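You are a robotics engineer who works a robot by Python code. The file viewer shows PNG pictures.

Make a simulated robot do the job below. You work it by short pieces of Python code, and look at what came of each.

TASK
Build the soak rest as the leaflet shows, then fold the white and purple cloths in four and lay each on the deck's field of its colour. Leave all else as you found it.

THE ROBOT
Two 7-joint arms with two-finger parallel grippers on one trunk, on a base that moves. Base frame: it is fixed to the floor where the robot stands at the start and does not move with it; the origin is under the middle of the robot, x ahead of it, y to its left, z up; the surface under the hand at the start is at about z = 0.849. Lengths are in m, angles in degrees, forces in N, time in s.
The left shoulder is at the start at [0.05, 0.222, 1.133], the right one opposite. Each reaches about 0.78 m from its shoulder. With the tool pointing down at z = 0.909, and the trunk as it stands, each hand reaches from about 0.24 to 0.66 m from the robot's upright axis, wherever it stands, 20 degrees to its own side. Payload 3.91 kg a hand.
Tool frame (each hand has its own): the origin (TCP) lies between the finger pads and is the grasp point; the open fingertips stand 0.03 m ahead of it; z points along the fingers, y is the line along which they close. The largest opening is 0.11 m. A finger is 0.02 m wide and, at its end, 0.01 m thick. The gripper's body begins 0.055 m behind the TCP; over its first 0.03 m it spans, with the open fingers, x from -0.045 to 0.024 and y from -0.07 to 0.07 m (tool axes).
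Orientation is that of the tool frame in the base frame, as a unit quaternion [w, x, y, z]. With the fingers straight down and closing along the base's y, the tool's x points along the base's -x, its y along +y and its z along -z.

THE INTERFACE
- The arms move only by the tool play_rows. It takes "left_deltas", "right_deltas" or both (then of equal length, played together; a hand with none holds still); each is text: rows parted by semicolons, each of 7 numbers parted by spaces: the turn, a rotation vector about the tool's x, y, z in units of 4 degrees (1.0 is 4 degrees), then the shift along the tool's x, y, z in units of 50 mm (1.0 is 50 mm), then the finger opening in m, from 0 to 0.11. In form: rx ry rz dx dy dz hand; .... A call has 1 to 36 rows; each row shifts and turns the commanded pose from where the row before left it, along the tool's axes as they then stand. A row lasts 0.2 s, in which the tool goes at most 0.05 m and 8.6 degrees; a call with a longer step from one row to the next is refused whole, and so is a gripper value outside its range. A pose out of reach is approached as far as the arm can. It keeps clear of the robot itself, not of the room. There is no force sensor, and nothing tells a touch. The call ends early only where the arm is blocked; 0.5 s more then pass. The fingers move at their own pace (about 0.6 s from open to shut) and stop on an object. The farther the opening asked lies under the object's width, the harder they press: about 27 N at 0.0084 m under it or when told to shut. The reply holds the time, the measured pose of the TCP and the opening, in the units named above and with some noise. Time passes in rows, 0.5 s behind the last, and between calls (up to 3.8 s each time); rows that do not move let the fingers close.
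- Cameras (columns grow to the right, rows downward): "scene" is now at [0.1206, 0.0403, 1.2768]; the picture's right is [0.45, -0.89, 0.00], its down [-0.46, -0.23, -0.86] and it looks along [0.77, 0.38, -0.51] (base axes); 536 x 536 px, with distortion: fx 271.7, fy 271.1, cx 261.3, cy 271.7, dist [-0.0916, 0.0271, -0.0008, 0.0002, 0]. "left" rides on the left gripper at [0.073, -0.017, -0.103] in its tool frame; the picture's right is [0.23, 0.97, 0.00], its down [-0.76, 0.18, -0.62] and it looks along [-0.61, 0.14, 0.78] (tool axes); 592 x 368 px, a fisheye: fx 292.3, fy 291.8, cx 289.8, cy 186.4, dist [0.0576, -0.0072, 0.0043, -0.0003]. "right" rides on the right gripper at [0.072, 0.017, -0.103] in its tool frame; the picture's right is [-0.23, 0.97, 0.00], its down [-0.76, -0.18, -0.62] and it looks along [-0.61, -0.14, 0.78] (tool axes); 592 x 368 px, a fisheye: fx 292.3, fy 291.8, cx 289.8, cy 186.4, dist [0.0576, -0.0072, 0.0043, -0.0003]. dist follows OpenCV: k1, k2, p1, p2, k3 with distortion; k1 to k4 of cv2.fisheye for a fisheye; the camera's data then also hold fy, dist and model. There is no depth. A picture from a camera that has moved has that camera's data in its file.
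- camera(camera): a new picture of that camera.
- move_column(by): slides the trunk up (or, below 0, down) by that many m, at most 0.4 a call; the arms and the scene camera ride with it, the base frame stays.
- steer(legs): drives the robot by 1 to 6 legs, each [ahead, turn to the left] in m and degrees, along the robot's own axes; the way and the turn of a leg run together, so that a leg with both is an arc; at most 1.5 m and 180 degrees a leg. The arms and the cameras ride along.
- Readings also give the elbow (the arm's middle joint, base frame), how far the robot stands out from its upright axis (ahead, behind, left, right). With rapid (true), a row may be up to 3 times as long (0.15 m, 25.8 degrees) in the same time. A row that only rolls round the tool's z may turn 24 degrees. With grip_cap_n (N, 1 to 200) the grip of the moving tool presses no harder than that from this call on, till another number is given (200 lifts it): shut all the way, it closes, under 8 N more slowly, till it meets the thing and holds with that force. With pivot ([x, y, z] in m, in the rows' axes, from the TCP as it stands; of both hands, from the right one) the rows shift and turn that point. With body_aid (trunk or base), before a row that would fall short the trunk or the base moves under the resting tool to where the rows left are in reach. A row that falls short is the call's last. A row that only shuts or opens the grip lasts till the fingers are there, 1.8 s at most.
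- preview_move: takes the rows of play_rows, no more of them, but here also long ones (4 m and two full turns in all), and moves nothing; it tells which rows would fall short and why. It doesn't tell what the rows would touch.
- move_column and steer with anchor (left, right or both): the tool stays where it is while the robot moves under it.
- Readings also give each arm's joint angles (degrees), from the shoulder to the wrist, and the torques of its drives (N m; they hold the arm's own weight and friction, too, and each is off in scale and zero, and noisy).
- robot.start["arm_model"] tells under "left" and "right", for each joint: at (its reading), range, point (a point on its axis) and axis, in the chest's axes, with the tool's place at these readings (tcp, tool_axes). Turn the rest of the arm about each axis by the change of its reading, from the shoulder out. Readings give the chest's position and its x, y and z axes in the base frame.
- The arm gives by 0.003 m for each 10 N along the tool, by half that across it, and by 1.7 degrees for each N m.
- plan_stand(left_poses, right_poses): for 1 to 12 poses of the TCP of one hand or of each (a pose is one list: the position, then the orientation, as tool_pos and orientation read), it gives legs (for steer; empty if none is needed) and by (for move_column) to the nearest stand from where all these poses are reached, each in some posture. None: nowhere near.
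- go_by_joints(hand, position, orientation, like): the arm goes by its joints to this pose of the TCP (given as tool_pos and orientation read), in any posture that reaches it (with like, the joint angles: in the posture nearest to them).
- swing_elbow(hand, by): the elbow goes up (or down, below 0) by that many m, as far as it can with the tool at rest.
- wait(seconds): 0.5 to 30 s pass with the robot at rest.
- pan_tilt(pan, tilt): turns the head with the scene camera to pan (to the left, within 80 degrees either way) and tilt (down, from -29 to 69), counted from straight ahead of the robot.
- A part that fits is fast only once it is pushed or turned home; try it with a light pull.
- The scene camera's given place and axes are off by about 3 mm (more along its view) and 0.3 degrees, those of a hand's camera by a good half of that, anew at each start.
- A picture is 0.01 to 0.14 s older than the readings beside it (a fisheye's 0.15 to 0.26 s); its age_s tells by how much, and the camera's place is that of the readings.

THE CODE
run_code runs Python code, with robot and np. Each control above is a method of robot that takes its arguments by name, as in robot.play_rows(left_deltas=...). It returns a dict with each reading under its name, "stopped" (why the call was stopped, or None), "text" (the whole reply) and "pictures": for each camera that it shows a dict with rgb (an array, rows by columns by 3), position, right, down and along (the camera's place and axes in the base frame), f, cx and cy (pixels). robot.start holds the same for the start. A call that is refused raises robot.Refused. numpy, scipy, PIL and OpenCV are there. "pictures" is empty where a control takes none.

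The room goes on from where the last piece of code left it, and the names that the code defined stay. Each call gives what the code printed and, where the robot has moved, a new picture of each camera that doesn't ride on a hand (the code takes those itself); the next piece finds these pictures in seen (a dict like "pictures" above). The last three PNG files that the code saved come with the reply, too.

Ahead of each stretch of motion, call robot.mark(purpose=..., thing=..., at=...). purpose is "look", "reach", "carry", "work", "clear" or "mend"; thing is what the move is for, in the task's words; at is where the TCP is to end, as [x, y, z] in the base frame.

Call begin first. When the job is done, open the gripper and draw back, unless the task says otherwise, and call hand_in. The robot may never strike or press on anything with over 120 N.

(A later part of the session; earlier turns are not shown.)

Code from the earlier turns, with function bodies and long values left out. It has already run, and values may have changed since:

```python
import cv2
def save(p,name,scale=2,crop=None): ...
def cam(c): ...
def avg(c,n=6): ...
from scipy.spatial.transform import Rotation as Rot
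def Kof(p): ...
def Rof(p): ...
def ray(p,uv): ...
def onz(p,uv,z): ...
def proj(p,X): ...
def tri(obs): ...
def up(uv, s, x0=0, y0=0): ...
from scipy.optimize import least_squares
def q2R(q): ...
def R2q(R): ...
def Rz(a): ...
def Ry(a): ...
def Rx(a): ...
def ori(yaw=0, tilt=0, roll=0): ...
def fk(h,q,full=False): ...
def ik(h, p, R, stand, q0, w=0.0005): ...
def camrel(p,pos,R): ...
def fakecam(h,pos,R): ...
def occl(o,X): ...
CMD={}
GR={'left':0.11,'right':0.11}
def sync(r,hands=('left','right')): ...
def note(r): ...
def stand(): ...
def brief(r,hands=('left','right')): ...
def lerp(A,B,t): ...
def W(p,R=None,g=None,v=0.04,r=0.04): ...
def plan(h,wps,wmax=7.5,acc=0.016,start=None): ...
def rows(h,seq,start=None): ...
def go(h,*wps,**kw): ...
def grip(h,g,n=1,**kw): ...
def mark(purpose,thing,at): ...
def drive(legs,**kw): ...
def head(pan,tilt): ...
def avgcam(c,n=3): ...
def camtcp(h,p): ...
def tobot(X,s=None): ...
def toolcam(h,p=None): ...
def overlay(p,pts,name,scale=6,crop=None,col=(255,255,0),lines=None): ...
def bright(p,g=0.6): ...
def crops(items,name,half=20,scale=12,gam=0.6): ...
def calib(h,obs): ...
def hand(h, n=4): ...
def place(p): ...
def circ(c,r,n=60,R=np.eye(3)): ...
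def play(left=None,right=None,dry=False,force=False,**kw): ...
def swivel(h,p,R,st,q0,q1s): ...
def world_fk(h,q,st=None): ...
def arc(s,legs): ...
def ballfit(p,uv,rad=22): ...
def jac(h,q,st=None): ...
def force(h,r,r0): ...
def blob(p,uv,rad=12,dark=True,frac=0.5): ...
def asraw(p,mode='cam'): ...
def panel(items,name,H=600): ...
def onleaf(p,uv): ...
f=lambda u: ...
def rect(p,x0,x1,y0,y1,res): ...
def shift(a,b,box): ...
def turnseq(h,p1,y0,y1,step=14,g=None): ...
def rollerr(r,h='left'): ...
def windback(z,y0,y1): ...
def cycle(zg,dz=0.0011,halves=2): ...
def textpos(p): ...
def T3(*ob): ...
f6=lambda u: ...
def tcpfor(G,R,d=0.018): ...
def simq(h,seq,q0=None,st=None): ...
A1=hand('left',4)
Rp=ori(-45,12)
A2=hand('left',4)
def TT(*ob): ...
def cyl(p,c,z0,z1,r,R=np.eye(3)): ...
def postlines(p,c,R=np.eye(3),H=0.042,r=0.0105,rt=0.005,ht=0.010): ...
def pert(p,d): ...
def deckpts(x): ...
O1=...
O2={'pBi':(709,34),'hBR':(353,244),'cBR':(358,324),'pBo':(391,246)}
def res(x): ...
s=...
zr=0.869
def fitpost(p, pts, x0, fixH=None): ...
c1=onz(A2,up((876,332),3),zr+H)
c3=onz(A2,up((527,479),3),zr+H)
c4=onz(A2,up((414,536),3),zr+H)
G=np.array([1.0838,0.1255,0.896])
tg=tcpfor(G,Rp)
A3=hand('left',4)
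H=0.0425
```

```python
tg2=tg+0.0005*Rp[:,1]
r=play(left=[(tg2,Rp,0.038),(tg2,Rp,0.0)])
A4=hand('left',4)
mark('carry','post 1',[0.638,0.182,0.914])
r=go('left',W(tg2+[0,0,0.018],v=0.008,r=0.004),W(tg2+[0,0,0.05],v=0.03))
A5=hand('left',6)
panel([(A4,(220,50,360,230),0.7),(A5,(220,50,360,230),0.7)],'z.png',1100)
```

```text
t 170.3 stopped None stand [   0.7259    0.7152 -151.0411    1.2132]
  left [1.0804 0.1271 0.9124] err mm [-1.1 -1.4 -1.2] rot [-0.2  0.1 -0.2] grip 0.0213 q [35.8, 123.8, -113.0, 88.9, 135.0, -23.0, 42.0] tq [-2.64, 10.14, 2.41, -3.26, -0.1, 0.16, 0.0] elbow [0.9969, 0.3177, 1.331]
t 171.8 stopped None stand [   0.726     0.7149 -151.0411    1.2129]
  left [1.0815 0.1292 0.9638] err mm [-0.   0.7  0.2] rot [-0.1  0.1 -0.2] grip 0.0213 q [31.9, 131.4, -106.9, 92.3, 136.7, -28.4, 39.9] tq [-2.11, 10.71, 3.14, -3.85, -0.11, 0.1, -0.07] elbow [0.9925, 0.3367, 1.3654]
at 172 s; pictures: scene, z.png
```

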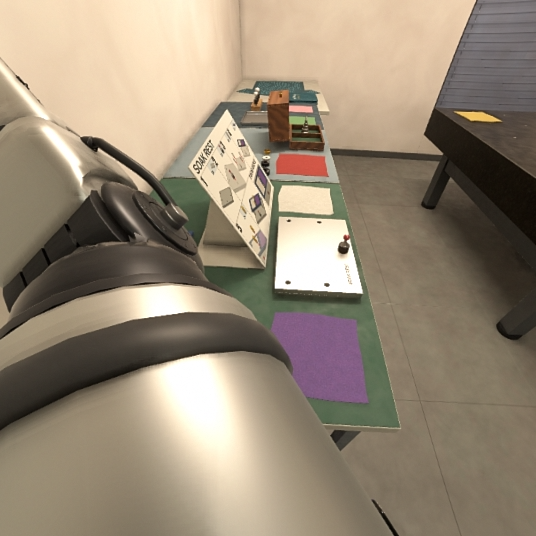

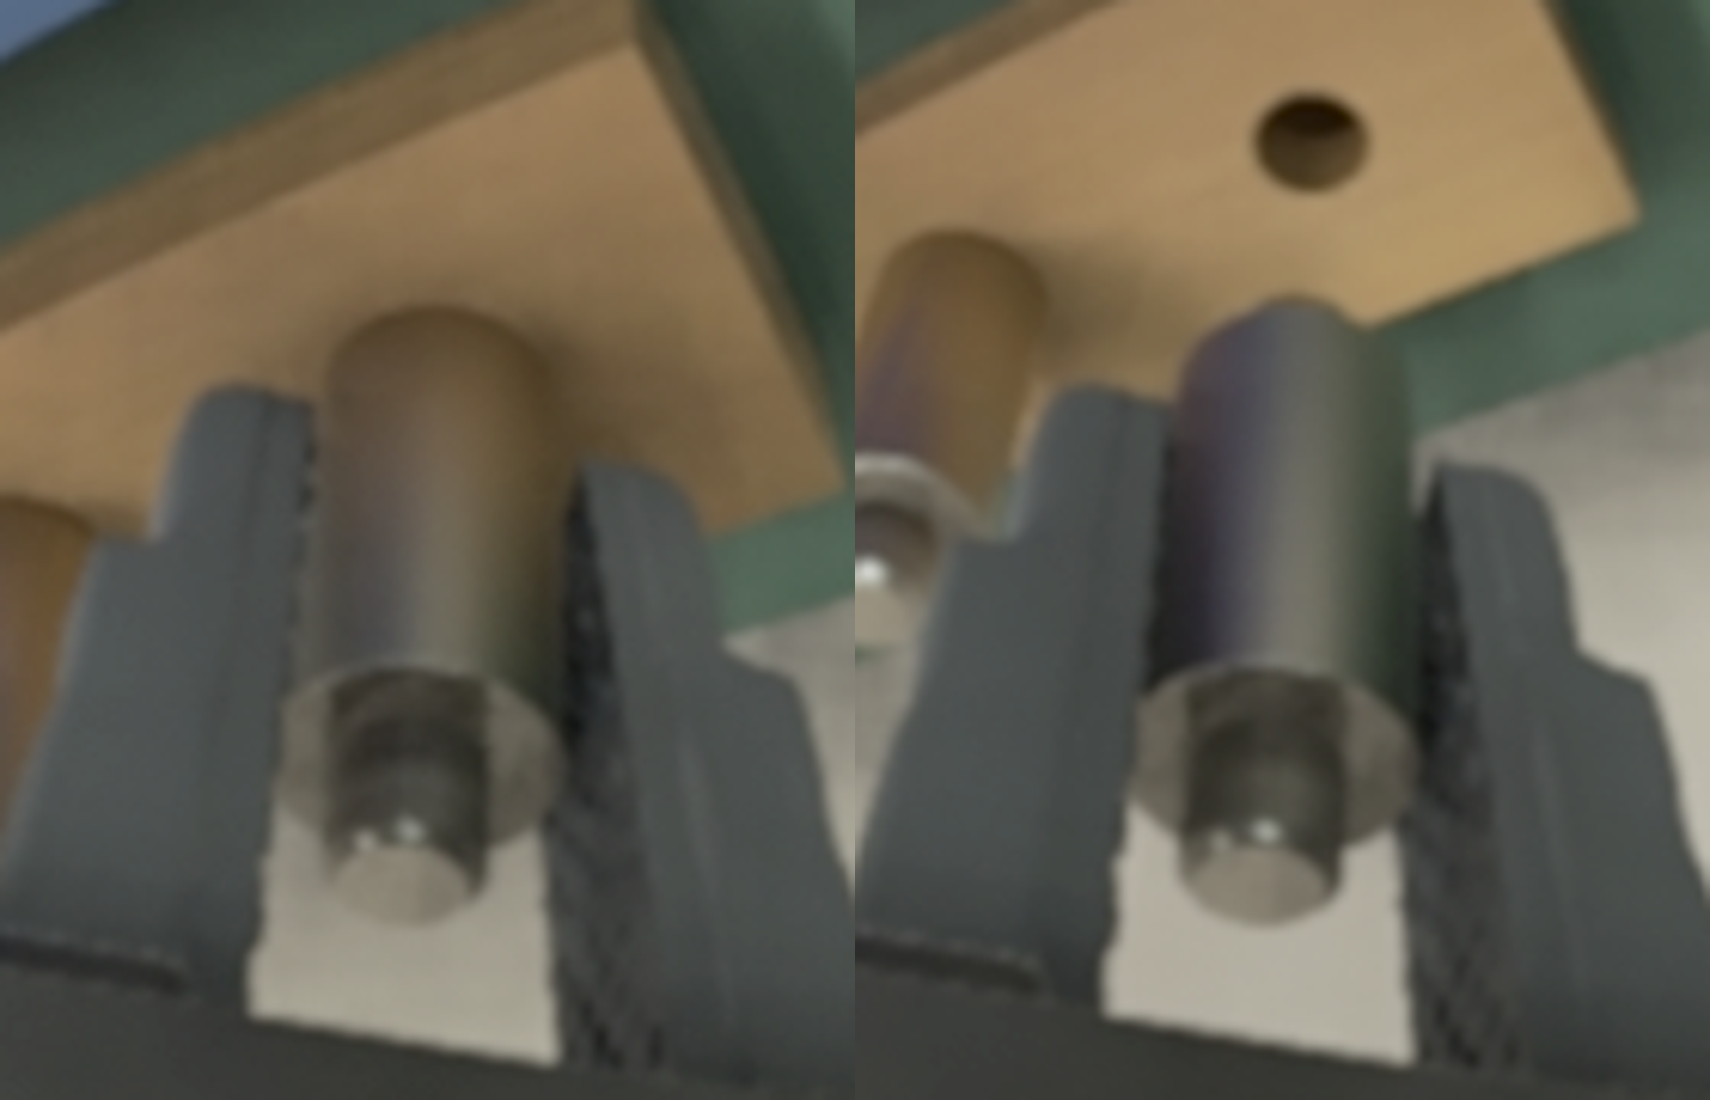

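```python
hr=blob(A5,(294,73),16);print(hr,onz(A5,hr[0],0.869),'axis',G[:2]+0.0005*Rp[:2,1])
def intool(h,X): return CMD[h][1].T@(np.array(X)-CMD[h][0])
PB=Rp.T@(np.r_[G[:2]+0.0005*Rp[:2,1],0.869]-tg2);print(PB)
HOLE={'FL':np.array([0.5477,0.1883]),'BL':np.array([0.6382,0.1822]),'BR':np.array([0.6224,-0.0708])}
HOLE['FR']=HOLE['BR']+HOLE['FL']-HOLE['BL']
ZP=0.8695
Rh=ori(-112,12);seat=np.r_[HOLE['BL'],ZP]-Rh@PB
seq=plan('left',[W([1.0,0.165,0.98],ori(-62,12),r=0.05),W([0.88,0.19,0.985],ori(-85,10),r=0.05),W([0.76,0.195,0.985],ori(-98,10),r=0.05),W(seat+[0,0,0.045],Rh)],wmax=8.2)
for o,s in zip(simq('left',seq)[::3],seq[::3]): print(s[0],np.round(o[0]),round(o[1],4),o[3][3])
mark('carry','post 1',seat)
r=play(left=seq)
B1=hand('left',4);save(bright(B1,0.9),'l.png',3)
```

```text
(array([293.9995,  72.6944]), (15.653658548990885, 17.832974751790363)) [1.0837 0.1256 0.869 ] axis [1.0842 0.1259]
[0.0056 0.     0.0444]
[1.0719 0.1328 0.9655] [  31.  132. -106.   95.  136.  -27.   40.] 0.0 [0.9896 0.341  1.3709]
[0.9814 0.168  0.9802] [ 20. 140. -95. 116. 127. -18.  40.] 0.0 [0.9546 0.3504 1.4143]
[0.8714 0.1889 0.9846] [  3. 143. -76. 129. 120. -11.  45.] 0.0 [0.8916 0.3299 1.4387]
[0.7595 0.1935 0.9823] [-12. 145. -50. 132. 103. -11.  71.] 0.0 [0.8251 0.3063 1.4402]
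[0.6623 0.1874 0.964 ] [-27. 145. -27. 126.  95. -14.  83.] 0.0 [0.7678 0.2804 1.4176]
t 175.1 stopped None stand [   0.7259    0.715  -151.0411    1.2126]
  left [0.6368 0.1865 0.9584] err mm [-2.8  0.8 -0.7] rot [ 0.2 -0.1 -0. ] grip 0.0213 q [-24.3, 131.6, -17.9, 123.1, 87.2, -30.1, 83.0] tq [5.77, 6.78, 3.78, -1.23, -0.15, 0.09, -0.07] elbow [0.8131, 0.2536, 1.3805]
at 175 s; pictures: scene, l.png
```

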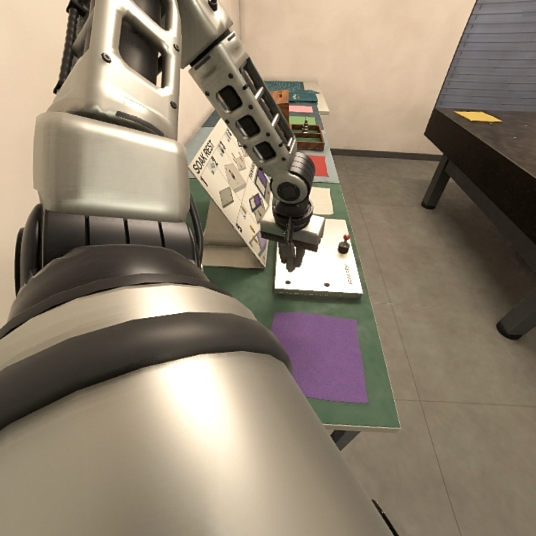

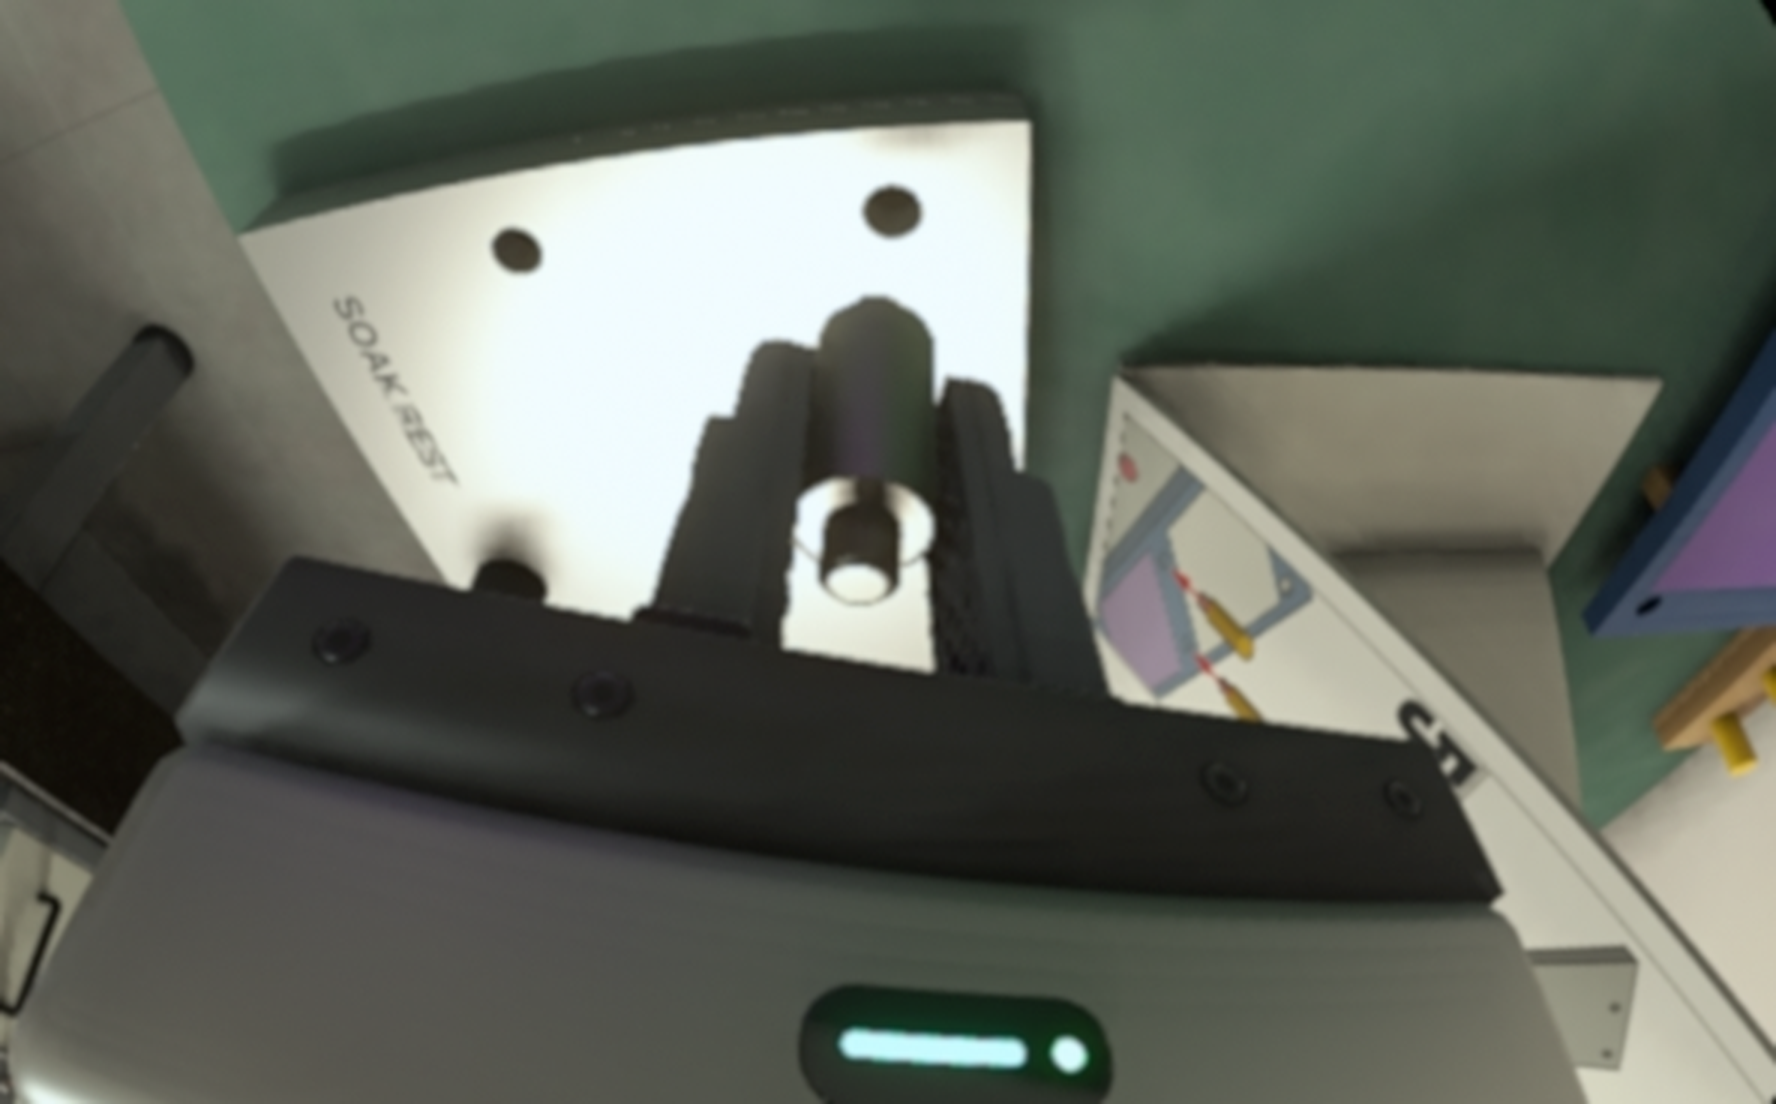

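```python
a=onz(B1,blob(B1,up((892,211),3),16)[0],ZP);b=onz(B1,blob(B1,up((517,250),3),14)[0],ZP);print(a,b,np.linalg.norm(a-b))
seat=a-Rh@PB
r=go('left',W(seat+[0,0,0.03],v=0.02))
B2=hand('left',4)
uv=proj(B2,a);bl=blob(B2,uv,11);a2=onz(B2,bl[0],ZP);print(uv,bl,a2,(a2-a)*1000)
overlay(bright(B2,0.9),[],'z.png',8,(220,55,360,215),lines=postlines(B2,CMD['left'][0]+Rh@PB,H=H,r=0.011,rt=0.0055,ht=0.011)+cyl(B2,CMD['left'][0]+Rh@PB,-0.011,0,0.0055)[:1]+[proj(B2,circ(a2,0.0065))])
```

```text
[0.641  0.1869 0.8695] [0.5511 0.1925 0.8695] 0.09011448542902718
t 175.9 stopped None stand [   0.7259    0.715  -151.0411    1.2127]
  left [0.6409 0.1918 0.945 ] err mm [-1.6  1.5  0.9] rot [ 0.2 -0.1 -0. ] grip 0.0213 q [-26.8, 130.5, -17.6, 123.6, 81.6, -29.3, 87.9] tq [5.65, 6.46, 3.9, -0.96, -0.21, 0.08, 0.0] elbow [0.8136, 0.2466, 1.3716]
[293.0978  87.9947] (array([293.9598,  86.1978]), (16.965396881103516, 19.965614318847656)) [0.6418 0.1881 0.8695] [0.7388 1.2372 0.    ]
at 176 s; pictures: scene, z.png
```

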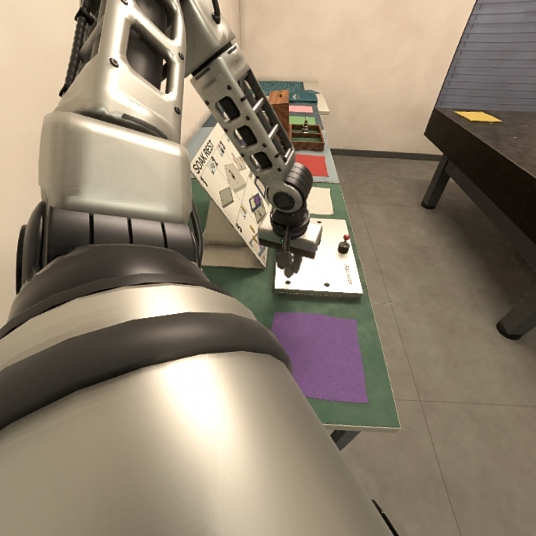

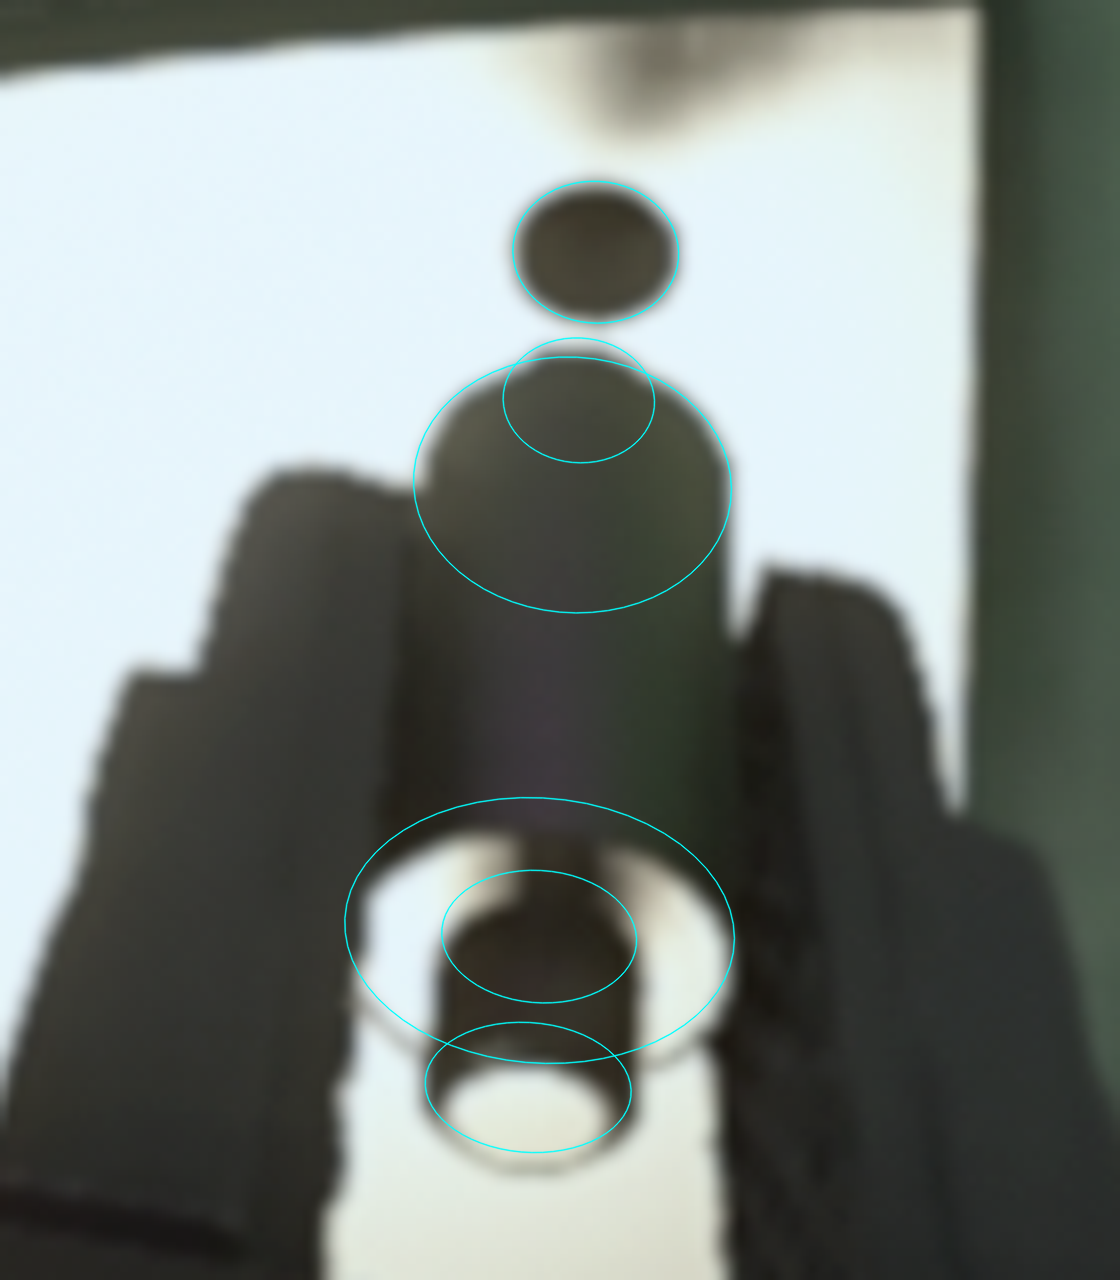

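```python
ah=a+0.8*(a2-a);seat=ah-Rh@PB
r0=r
r=go('left',W(seat+[0,0,0.017],v=0.012,r=0.004),W(seat+[0,0,-0.002],v=0.005))
B3=hand('left',3);print(force('left',r,r0),B3['camtcp'][0]-seat)
panel([(B2,(220,50,360,230),0.8),(B3,(220,50,360,230),0.8)],'z.png',900)
```

```text
t 177.5 stopped None stand [   0.7261    0.7152 -151.0333    1.2128]
  left [0.6415 0.1915 0.9153] err mm [-1.5  0.2  3.2] rot [ 0.1 -0.  -0. ] grip 0.0213 q [-34.1, 126.7, -13.7, 121.6, 72.6, -29.9, 94.8] tq [5.1, 6.06, 3.64, 0.12, -0.03, 0.2, 0.03] elbow [0.8062, 0.2325, 1.3454]
[ 0.6833  2.261  -0.279 ] [-0.0013  0.0012  0.0016]
at 178 s; pictures: scene, z.png
```

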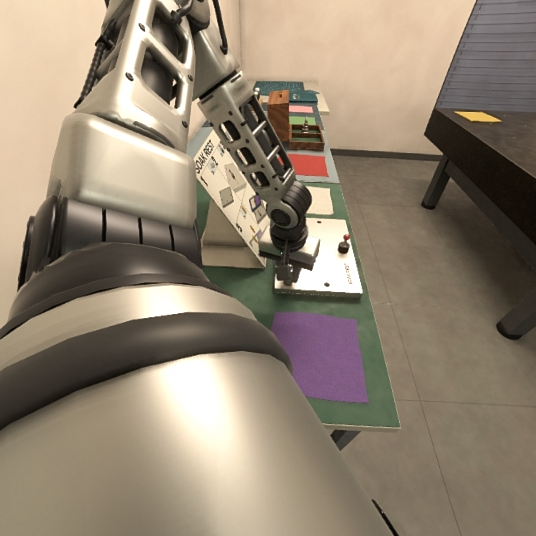

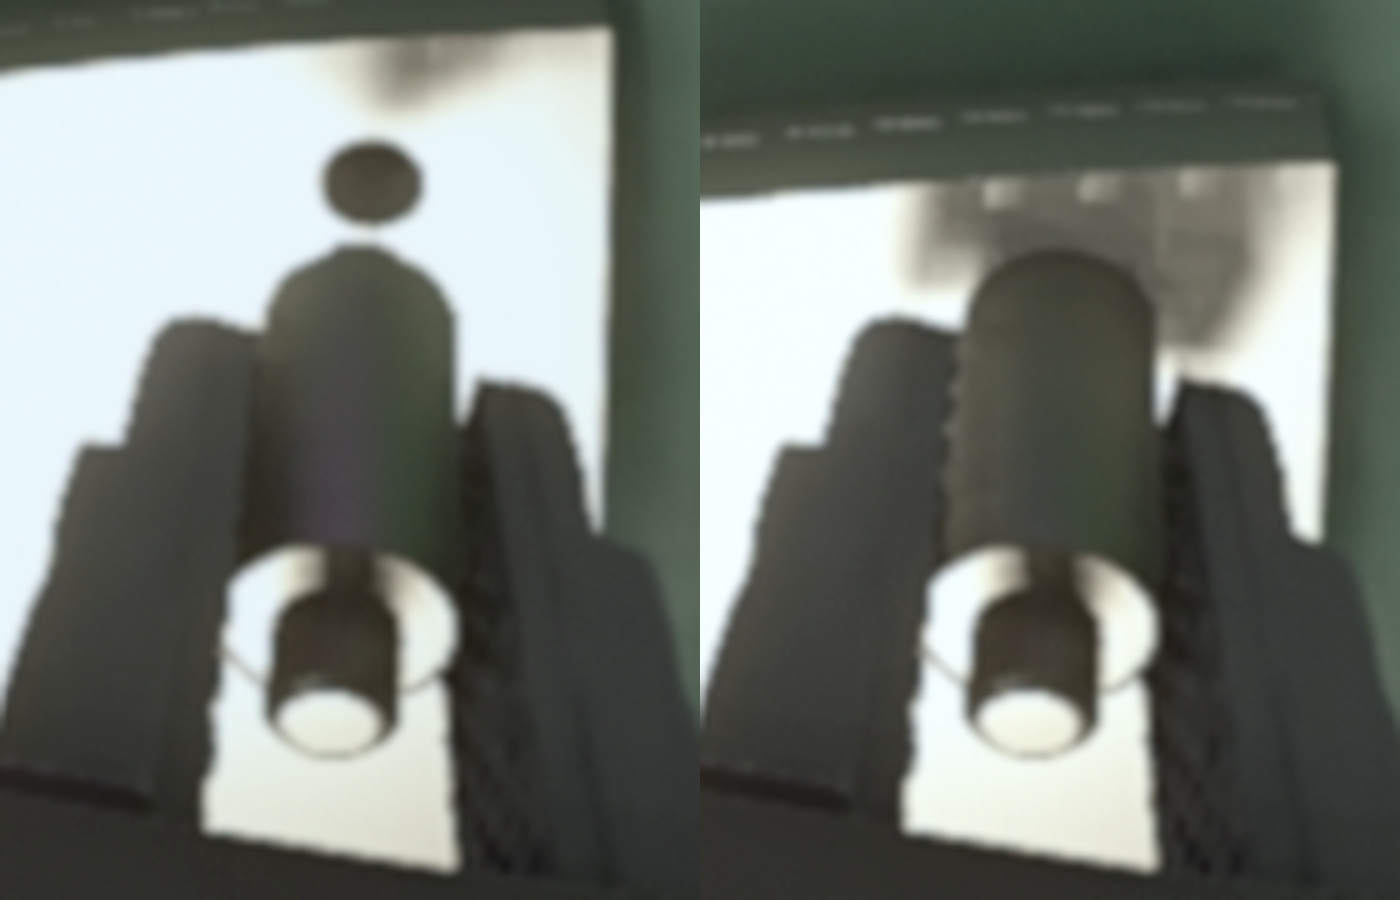

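```python
mark('work','post 1',seat)
r=go('left',W(seat+[0,0,-0.0065],v=0.003))
B4=hand('left',3);print(force('left',r,r0),B4['camtcp'][0]-seat,np.array(r['left_tool_pos'])-seat)
r=go('left',W(seat+[0,0,0.003],v=0.005))
B5=hand('left',3);print(force('left',r,r0),B5['camtcp'][0]-seat,np.array(r['left_tool_pos'])-seat)
for p in (B3,B4,B5): print(blob(p,proj(p,b),14)[0])
panel([(p,(220,50,360,230),0.8) for p in (B3,B4,B5)],'z.png',750)
```

```text
t 178.1 stopped None stand [   0.7263    0.7177 -151.0333    1.2137]
  left [0.6415 0.1918 0.9153] err mm [-1.5  0.5  7.7] rot [-0.2 -0.1 -0.1] grip 0.0213 q [-34.3, 126.3, -13.3, 121.7, 71.4, -30.4, 95.6] tq [2.13, 3.13, 2.66, 0.28, 0.07, 0.53, 0.03] elbow [0.8058, 0.2297, 1.3443]
[ -3.6575   0.851  -17.0899] [-0.0025  0.0006  0.0016] [-0.0015  0.0005  0.0012]
t 178.9 stopped None stand [   0.7262    0.7157 -151.0461    1.2123]
  left [0.6407 0.1926 0.917 ] err mm [-2.3  1.3 -0.1] rot [ 0.   0.1 -0.1] grip 0.0213 q [-33.1, 126.7, -14.1, 122.1, 72.7, -30.1, 94.6] tq [5.31, 6.61, 4.46, -0.62, -0.3, -0.04, 0.0] elbow [0.8121, 0.2312, 1.3473]
[-0.6667  0.7669 -0.2581] [-0.0009  0.0007  0.0041] [-0.0023  0.0013  0.0029]
[148.6283 127.324 ]
[148.7034 127.2607]
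[149.4561 126.1359]
at 179 s; pictures: scene, z.png
```

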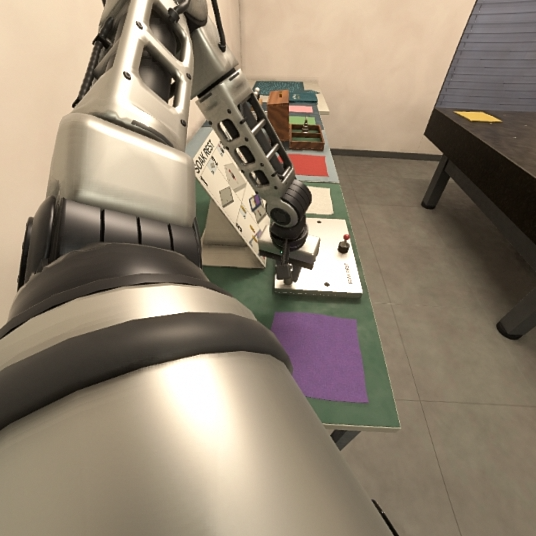

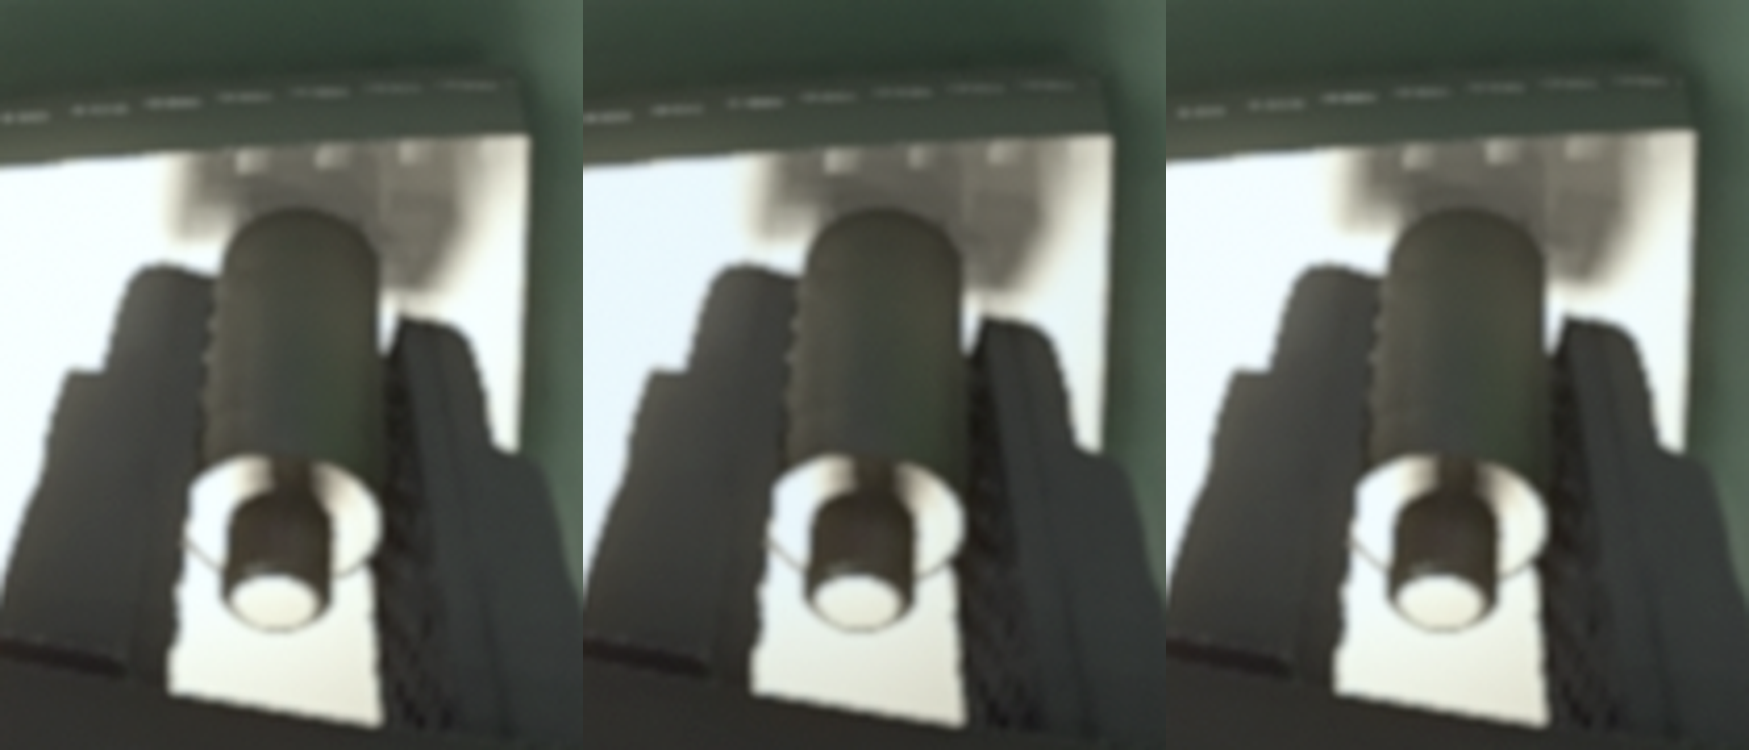

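```python
def subcorner(p,uv,w=4):
    g=p['rgb'].astype(np.float32).mean(2);c=np.array([[uv]],np.float32)
    return cv2.cornerSubPix(g,c,(w,w),(-1,-1),(3,40,0.01))[0,0].astype(float)
def edgepts(p,A,B,n=12,w=4):
    g=p['rgb'].astype(np.float32).mean(2);out=[]
    for t in np.linspace(0,1,n):
        X=A+(B-A)*t;u=proj(p,X);d=proj(p,X+(B-A)*0.01)-u;d/=np.linalg.norm(d);nn=np.array([-d[1],d[0]])
        s=np.linspace(-w,w,8*w+1);pts=(u+s[:,None]*nn).astype(np.float32)
        v=np.mean([cv2.remap(g,(pts[:,0]+k*d[0])[None].astype(np.float32),(pts[:,1]+k*d[1])[None].astype(np.float32),cv2.INTER_CUBIC)[0] for k in(-1,0,1)],0)
        gr=np.abs(np.gradient(v));gr=np.maximum(gr-0.5*gr.max(),0);out.append(u+nn*(gr*s).sum()/gr.sum())
    return np.array(out)
# plate points from B2 (relative to its own pose), then pose of B4 from them
cBL=onz(B2,subcorner(B2,(342.5,56)),ZP);hFL=onz(B2,blob(B2,proj(B2,b),14)[0],ZP);cFL=onz(B2,subcorner(B2,proj(B2,onz(B1,up((240,238),3),ZP))),ZP)
print(cBL,hFL,cFL,a2)
for p in (B3,B4,B5):
    o=[(cBL,subcorner(p,proj(p,cBL))),(hFL,blob(p,proj(p,hFL),14)[0]),(cFL,subcorner(p,proj(p,cFL)))]
    s=least_squares(lambda d:np.r_[np.concatenate([proj(pert(p,d*1e-3),X)-u for X,u in o])/0.3,d[:3]/3,d[3:]/4],np.zeros(6));q=pert(p,s.x*1e-3)
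    g=p['rgb'].astype(float).mean(2)[88:112,289:295].mean(1);gr=np.maximum(-np.gradient(g),0);k=gr.argmax();v=88+(gr[k-2:k+3]*np.arange(k-2,k+3)).sum()/gr[k-2:k+3].sum()
    print(np.round(s.x,1),np.round(s.fun[:6]*.3,1),'edge v',v,[(z,round(proj(q,circ(a2+[0,0,z],0.0108))[:,1].min(),1)) for z in(0,0.001,0.002,0.003)])
for p in (A4,):
    ax=onz(A5,hr[0],0.869);print([(z,round(proj(p,circ(ax+[0,0,z],0.0108))[:,1].min(),1)) for z in(-0.002,0,0.002)])
```

```text
[0.6725 0.2059 0.8695] [0.5527 0.1938 0.8695] [0.4762 0.2184 0.8695] [0.6418 0.1881 0.8695]
[ 0.  -0.1  1.8  1.7  4.   3.3] [ 0.   0.1 -0.  -0.5 -0.   0.4] edge v 99.18441814595661 [(0, np.float64(99.2)), (0.001, np.float64(100.3)), (0.002, np.float64(101.3)), (0.003, np.float64(102.4))]
[ -3.7   4.2   3.4 -16.1 -15.7  14.8] [ 0.2 -1.2 -1.2  3.5  1.3 -2.3] edge v 99.2261780104712 [(0, np.float64(103.4)), (0.001, np.float64(104.5)), (0.002, np.float64(105.6)), (0.003, np.float64(106.7))]
[-0.3 -0.1 -2.   1.7  1.6  2.9] [ 0.   0.1 -0.1 -0.4  0.1  0.4] edge v 99.25829383886256 [(0, np.float64(98.0)), (0.001, np.float64(99.1)), (0.002, np.float64(100.1)), (0.003, np.float64(101.1))]
[(-0.002, np.float64(96.9)), (0, np.float64(98.9)), (0.002, np.float64(101.0))]
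at 179 s; pictures: none, as the robot has not moved
```

```python
def relpose(p,ref,feats):
    o=[]
    for X,kind in feats:
        u=proj(p,X);m=blob(p,u,14)[0] if kind=='h' else subcorner(p,u)
        if kind=='c':
            for w in (6,4): m=subcorner(p,m,w)
        o.append((X,m))
    s=least_squares(lambda d:np.r_[np.concatenate([proj(pert(p,d*1e-3),X)-u for X,u in o])/0.3,d[:3]/4,d[3:]/3],np.zeros(6))
    return s.x,np.round(s.fun[:2*len(o)]*.3,1)
FE=[(cBL,'c'),(hFL,'h')]
def depth(p):
    d,e=relpose(p,B2,FE);g=np.array([subcorner(p,subcorner(p,proj(p,cBL),8)),blob(p,proj(p,hFL),14)[0]]).ravel()
    return round((p['cmd'][0][2]-seat[2])*1000,1),np.round(d[:3],1),np.round(g,2)
for p in (B3,B4,B5): print(depth(p))
r=go('left',W(seat+[0,0,0.0052],v=0.004))
B6=hand('left',3);print(depth(B6),force('left',r,r0))
```

```text
(np.float64(-2.0), array([-0.2,  0.1,  1.7]), array([346.21,  82.35, 148.63, 127.32]))
(np.float64(-6.5), array([-0.1,  0.3,  6.1]), array([346.25,  82.39, 148.72, 127.24]))
(np.float64(3.0), array([-0.3,  0.1, -2.2]), array([346.26,  81.23, 149.45, 126.14]))
t 179.7 stopped None stand [   0.7261    0.7154 -151.0411    1.2125]
  left [0.6416 0.1922 0.9199] err mm [-1.4  0.9  0.6] rot [-0.2  0.2 -0.1] grip 0.0213 q [-32.2, 126.9, -14.7, 122.5, 72.6, -30.2, 94.7] tq [5.21, 5.82, 3.67, 0.06, 0.02, -0.07, 0.0] elbow [0.8113, 0.2336, 1.3485]
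(np.float64(5.2), array([ 0.5,  0.4, -0.3]), array([344.17,  77.76, 151.4 , 122.47])) [ 0.749   2.1409 -0.3033]
at 180 s; pictures: scene
```

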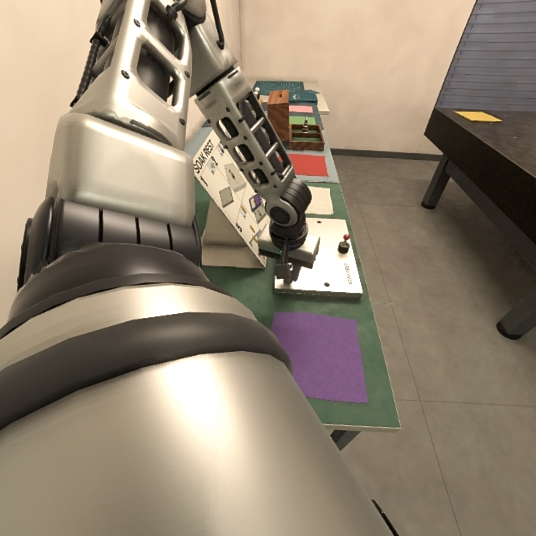

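```python
mark('work','post 1',seat)
r=go('left',W(seat+[0,0,0.016],v=0.012))
r=go('left',W(seat+[0,0,-0.0065],v=0.005))
B7=hand('left',3);print(depth(B7))
r=go('left',W(seat+[0,0,0.0008],v=0.004))
B8=hand('left',3);print(depth(B8))
panel([(p,(220,50,360,230),0.8) for p in (B3,B7,B8)],'z.png',750)
```

```text
t 180.7 stopped None stand [   0.7262    0.715  -151.0383    1.2137]
  left [0.6435 0.1931 0.9299] err mm [ 0.5  1.8 -0.2] rot [ 0.1 -0.  -0.1] grip 0.0213 q [-30.2, 128.9, -16.4, 123.3, 75.5, -29.0, 93.0] tq [5.82, 6.98, 3.73, -0.74, -0.3, -0.05, 0.04] elbow [0.807, 0.2378, 1.3631]
t 182.2 stopped None stand [   0.7264    0.7172 -151.0383    1.2147]
  left [0.6416 0.1927 0.9125] err mm [-1.4  1.4  4.9] rot [-0.5  0.2 -0.2] grip 0.0213 q [-34.8, 125.7, -13.2, 121.7, 69.6, -30.6, 96.8] tq [3.03, 4.3, 1.51, 1.23, 0.29, 0.24, 0.06] elbow [0.8078, 0.2287, 1.3433]
(np.float64(-6.5), array([0.1, 0. , 4.1]), array([346.27,  83.66, 147.15, 128.79]))
t 182.8 stopped None stand [   0.7247    0.7155 -151.0461    1.2142]
  left [0.6416 0.1922 0.9148] err mm [-1.4  0.9 -0.1] rot [-0.1  0.2 -0.2] grip 0.0213 q [-34.0, 126.1, -13.8, 121.9, 70.9, -30.2, 95.9] tq [4.94, 5.71, 3.63, 0.48, 0.09, -0.23, 0.0] elbow [0.812, 0.2295, 1.3466]
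(np.float64(0.8), array([ 0.4, -0.1, -2.7]), array([345.72,  83.54, 147.17, 128.44]))
at 183 s; pictures: scene, z.png
```

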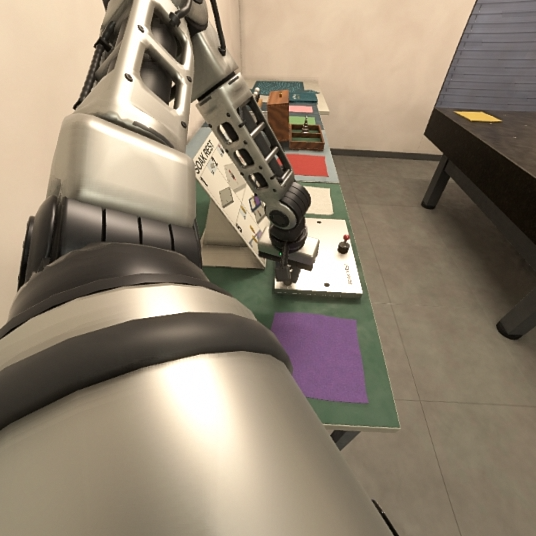

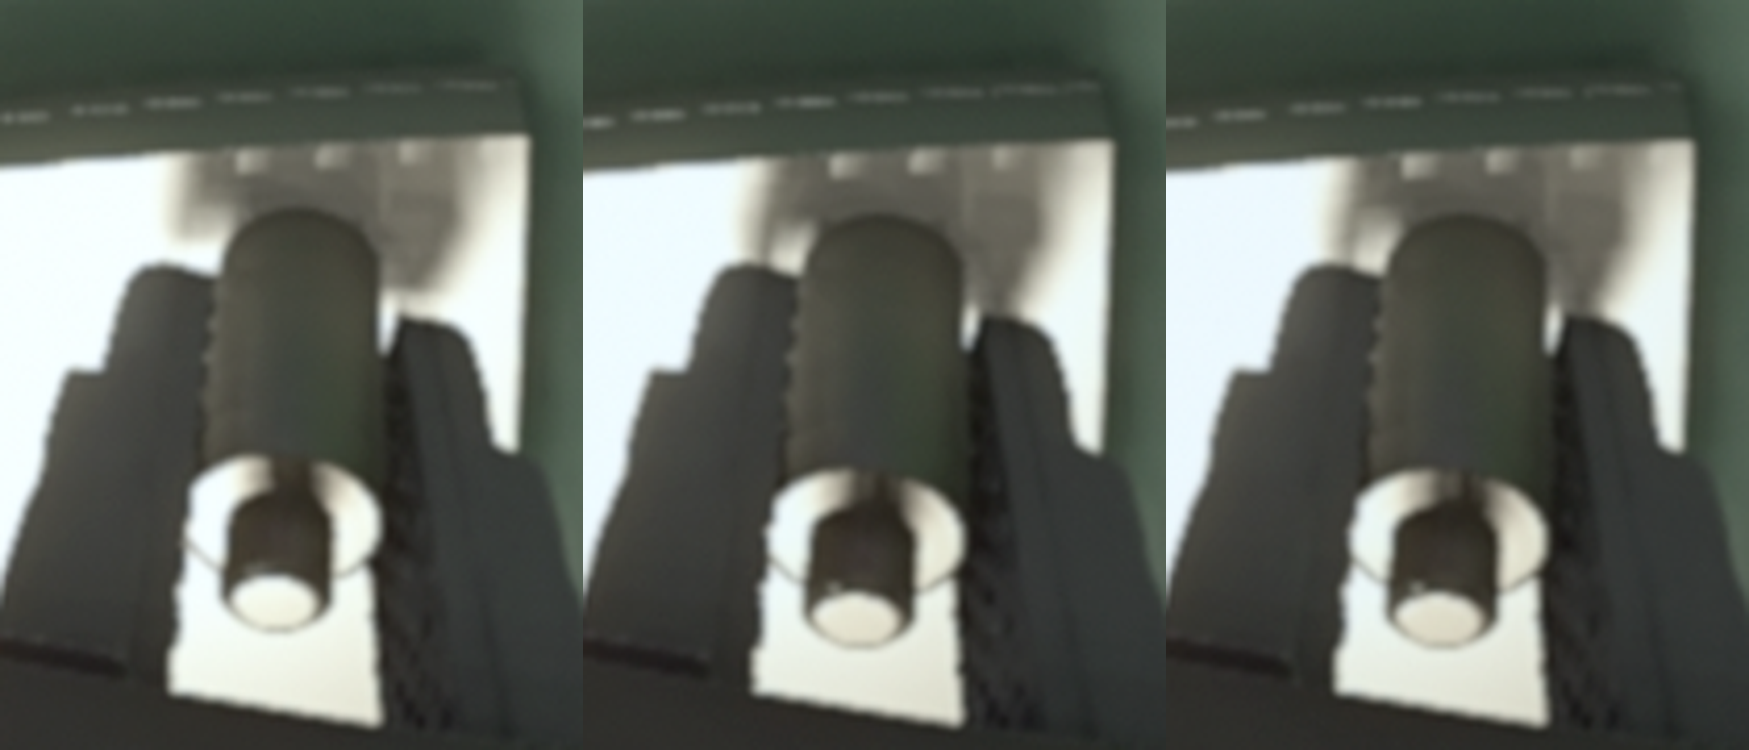

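```python
print(B8['age_s'],B8['camtcp'][0]-seat,B7['camtcp'][0]-seat)
r=note(robot.wait(seconds=0.6));brief(r,['left'])
B9=hand('left',3);print(depth(B9),B9['camtcp'][0]-seat,force('left',r,r0))
```

```text
0.173 [-0.0022 -0.0006  0.0019] [-0.0022 -0.0004 -0.001 ]
t 183.4 stopped None stand [   0.7247    0.7154 -151.0411    1.2144]
  left [0.6416 0.1922 0.915 ] err mm [-1.4  0.9  0.1] rot [-0.1  0.4 -0.2] grip 0.0213 q [-33.9, 126.1, -13.9, 121.9, 70.8, -30.2, 95.9] tq [5.3, 6.5, 3.12, 0.41, 0.09, -0.18, 0.0] elbow [0.812, 0.2295, 1.3466]
(np.float64(0.8), array([ 0.5, -0.2, -1.6]), array([345.53,  82.35, 147.87, 127.21])) [-0.0022 -0.0006  0.0021] [3.562  3.0803 3.7023]
at 183 s; pictures: scene
```

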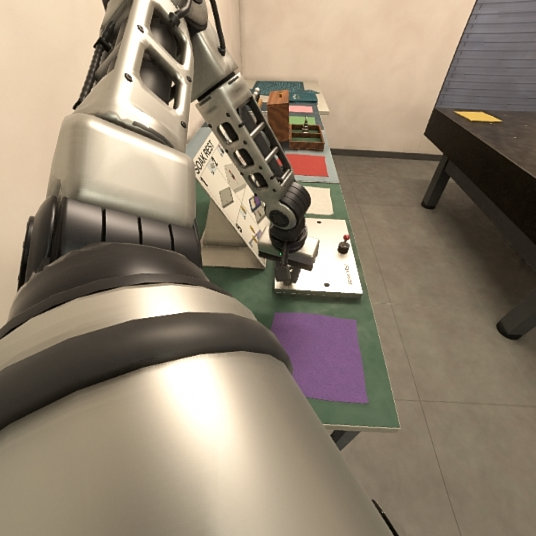

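```python
def poseat(hole,yaw,tilt,PB,dz): 
    R=ori(yaw,tilt);return (np.array([hole[0],hole[1],ZP+dz])-R@PB,R)
def twist(hole,y0,y1,tilt,PB,dz,step=4):
    n=int(np.ceil(abs(y1-y0)/step));return [poseat(hole,y0+(y1-y0)*k/n,tilt,PB,dz)+(GR['left'],) for k in range(1,n+1)]
s=plan('left',[W(seat+[0,0,-0.0045],v=0.004)])+twist(ah,-112,-98,12,PB,-0.0045)
r=play(left=s);print(rollerr(r))
r=play(left=twist(ah,-98,-135,12,PB,-0.0045,6));print(rollerr(r))
```

```text
t 184.9 stopped None stand [   0.7272    0.7158 -151.0411    1.2138]
  left [0.6405 0.1929 0.9122] err mm [-1.7  1.4  2.6] rot [-0.4  0.3 -0.8] grip 0.0213 q [-35.9, 124.4, -9.9, 121.4, 71.5, -35.9, 108.5] tq [3.55, 4.42, 1.97, 0.69, 0.74, -0.1, 0.03] elbow [0.8093, 0.2274, 1.3357]
-0.7628638467528754
t 186.6 stopped None stand [   0.7273    0.7158 -151.0383    1.2143]
  left [0.6431 0.1919 0.9136] err mm [-1.2  1.4  4. ] rot [-0.5  0.6 -0. ] grip 0.0213 q [-34.2, 129.9, -19.1, 121.3, 69.0, -18.4, 75.7] tq [3.23, 5.46, 1.17, 0.75, 0.28, 0.02, -0.07] elbow [0.7982, 0.2373, 1.3573]
-0.033473591555988766
at 187 s; pictures: scene
```

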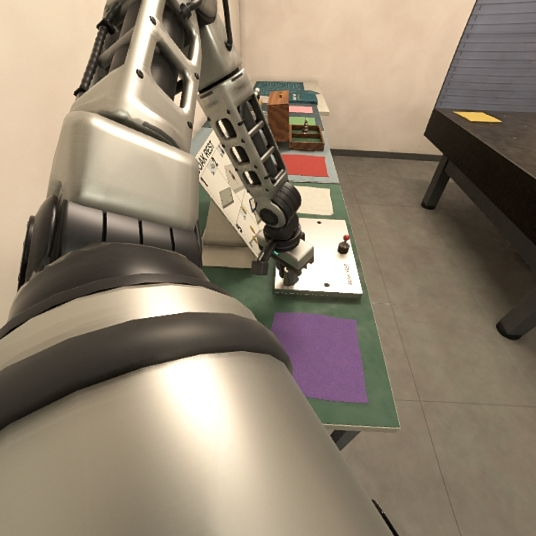

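```python
def posttop(p):
    g=p['rgb'].astype(float).mean(2)
    col=g[140:175,280:284].mean(1) # body / shoulder edge
    col=g[150:172,276:279].mean(1);gr=np.maximum(np.gradient(col),0);k=gr.argmax();a=150+(gr[k-2:k+3]*np.arange(k-2,k+3)).sum()/gr[k-2:k+3].sum()
    col=g[88:112,289:295].mean(1);gr=np.maximum(-np.gradient(col),0);k=gr.argmax();v=88+(gr[k-2:k+3]*np.arange(k-2,k+3)).sum()/gr[k-2:k+3].sum()
    return round(a,2),round(v,2)
for n,p in zip('B3 B4 B5 B6 B7 B8 B9'.split(),(B3,B4,B5,B6,B7,B8,B9)):
    d=depth(p);t=posttop(p);print(n,d[0],'read',round((p['read'][2]-seat[2])*1000,1),'cam',round((p['camtcp'][0][2]-seat[2])*1000,1),d[2],t,'bottom-corner',round(t[1]-d[2][1],2),p['age_s'])
panel([(p,(250,70,350,130),0.6) for p in (B7,B9,B6)],'z.png',380)
```

```text
B3 -2.0 read 1.2 cam 1.6 [346.21  82.35 148.63 127.32] (np.float64(159.86), np.float64(99.18)) bottom-corner 16.83 0.166
B4 -6.5 read 1.2 cam 1.6 [346.25  82.39 148.72 127.24] (np.float64(159.79), np.float64(99.23)) bottom-corner 16.84 0.167
B5 3.0 read 2.9 cam 4.1 [346.26  81.23 149.45 126.14] (np.float64(159.81), np.float64(99.26)) bottom-corner 18.03 0.184
B6 5.2 read 5.8 cam 6.2 [344.17  77.76 151.4  122.47] (np.float64(159.79), np.float64(99.52)) bottom-corner 21.76 0.169
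B7 -6.5 read -1.6 cam -1.0 [346.27  83.66 147.15 128.79] (np.float64(163.25), np.float64(100.64)) bottom-corner 16.98 0.188
B8 0.8 read 0.7 cam 1.9 [345.72  83.54 147.17 128.44] (np.float64(163.21), np.float64(100.67)) bottom-corner 17.13 0.173
B9 0.8 read 0.9 cam 2.1 [345.53  82.35 147.87 127.21] (np.float64(163.24), np.float64(100.74)) bottom-corner 18.39 0.173
at 187 s; pictures: z.png
```

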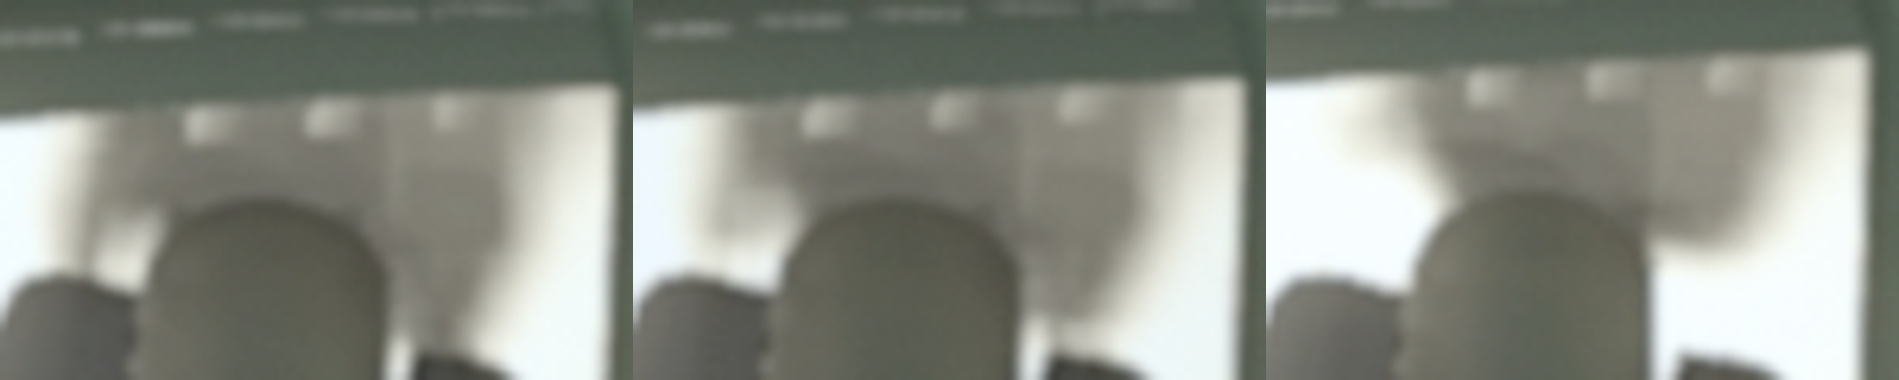

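```python
mark('work','post 1',[ah[0],ah[1],0.9435])
p=CMD['left'][0];R0=ori(-120,0)
top=np.array([ah[0],ah[1],0.9435])
r=go('left',W(p+[0,0,0.003],None,0.032,v=0.002,r=0),W(top+[0,0,0.004],R0,0.032,v=0.02,r=0),W(top+[0,0,0.003],R0,0.015,v=0.0005))
r=note(robot.wait(seconds=0.5))
C1=hand('left',3)
r=go('left',W(top+[0,0,-0.014],v=0.005))
r=note(robot.wait(seconds=0.5));brief(r,['left'])
C2=hand('left',3)
panel([(p,(220,30,380,200),0.8) for p in (C1,C2)],'z.png',850)
```

```text
t 188.7 stopped None stand [   0.7273    0.7156 -151.0411    1.2143]
  left [0.6411 0.1899 0.9463] err mm [-0.5  2.1 -0.2] rot [ 0.2 -0.  -0.2] grip 0.0149 q [-29.7, 130.2, -14.5, 114.5, 115.3, -34.8, 47.9] tq [5.0, 6.09, 4.13, -1.71, -0.06, 0.09, -0.03] elbow [0.8046, 0.2411, 1.3696]
t 190.3 stopped None stand [   0.7268    0.7192 -151.0283    1.2146]
  left [0.641  0.1903 0.946 ] err mm [-0.6  2.5 16.5] rot [-0.4  0.  -0.3] grip 0.0149 q [-30.8, 130.2, -13.9, 114.0, 114.6, -34.5, 48.5] tq [-2.69, -1.04, -0.88, 1.65, 0.08, 1.16, -0.01] elbow [0.8039, 0.2425, 1.3679]
!!! OFF time_s: 190.3
left_tool_pos: [0.641, 0.1903, 0.946]
left_orientation: [0.003, 0.867, 0.498, -0.002]
left_grip_width: 0.0149
left_joint angles: [-30.8, 130.2, -13.9, 114.0, 114.6, -34.5, 48.5]
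left_joint torques: [-2.69, -1.04, -0.88, 1.65, 0.08, 1.16, -0.01]
left_elbow: [0.8039, 0.2425, 1.3679]
right_tool_pos: [0.2305, 0.835, 1.088]
right_orientation: [0.002, 0.968, 0.251, -0.001]
right_grip_width: 0.1099
right_joint angles: [85.6, 74.5, -72.3, 113.3, -85.7, 102.8, -140.8]
right_joint torques: [6.44, 0.92, 4.22, -0.6, 0.03, -0.05, 0.05]
right_elbow: [0.3534, 1.0833, 1.2139]
left joints allow a turn about the tool's z of: [230.0, -150.0]
trunk travel left (down, up): [-0.456, 0.027]
robot x, y, heading: [0.7265, 0.7132, -151.0]
stands out: [0.423, 0.293, 0.517, 0.572]
chest position: [0.7268, 0.7192, 1.2146]
chest axes: [[-0.8749, -0.4844, 0.0032], [0.4844, -0.8749, 0.0028], [0.0014, 0.004, 1.0]]
head pan, tilt: [62.0, 45.0]
t 190.8 stopped None stand [   0.7267    0.7192 -151.0383    1.2143]
  left [0.6409 0.1903 0.946 ] err mm [-0.7  2.5 16.5] rot [-0.4  0.  -0.3] grip 0.0149 q [-30.7, 130.2, -13.9, 114.0, 114.6, -34.7, 48.5] tq [-1.87, -0.6, -1.16, 2.06, 0.25, 1.2, -0.05] elbow [0.8047, 0.239, 1.3676]
at 191 s; pictures: scene, z.png
```

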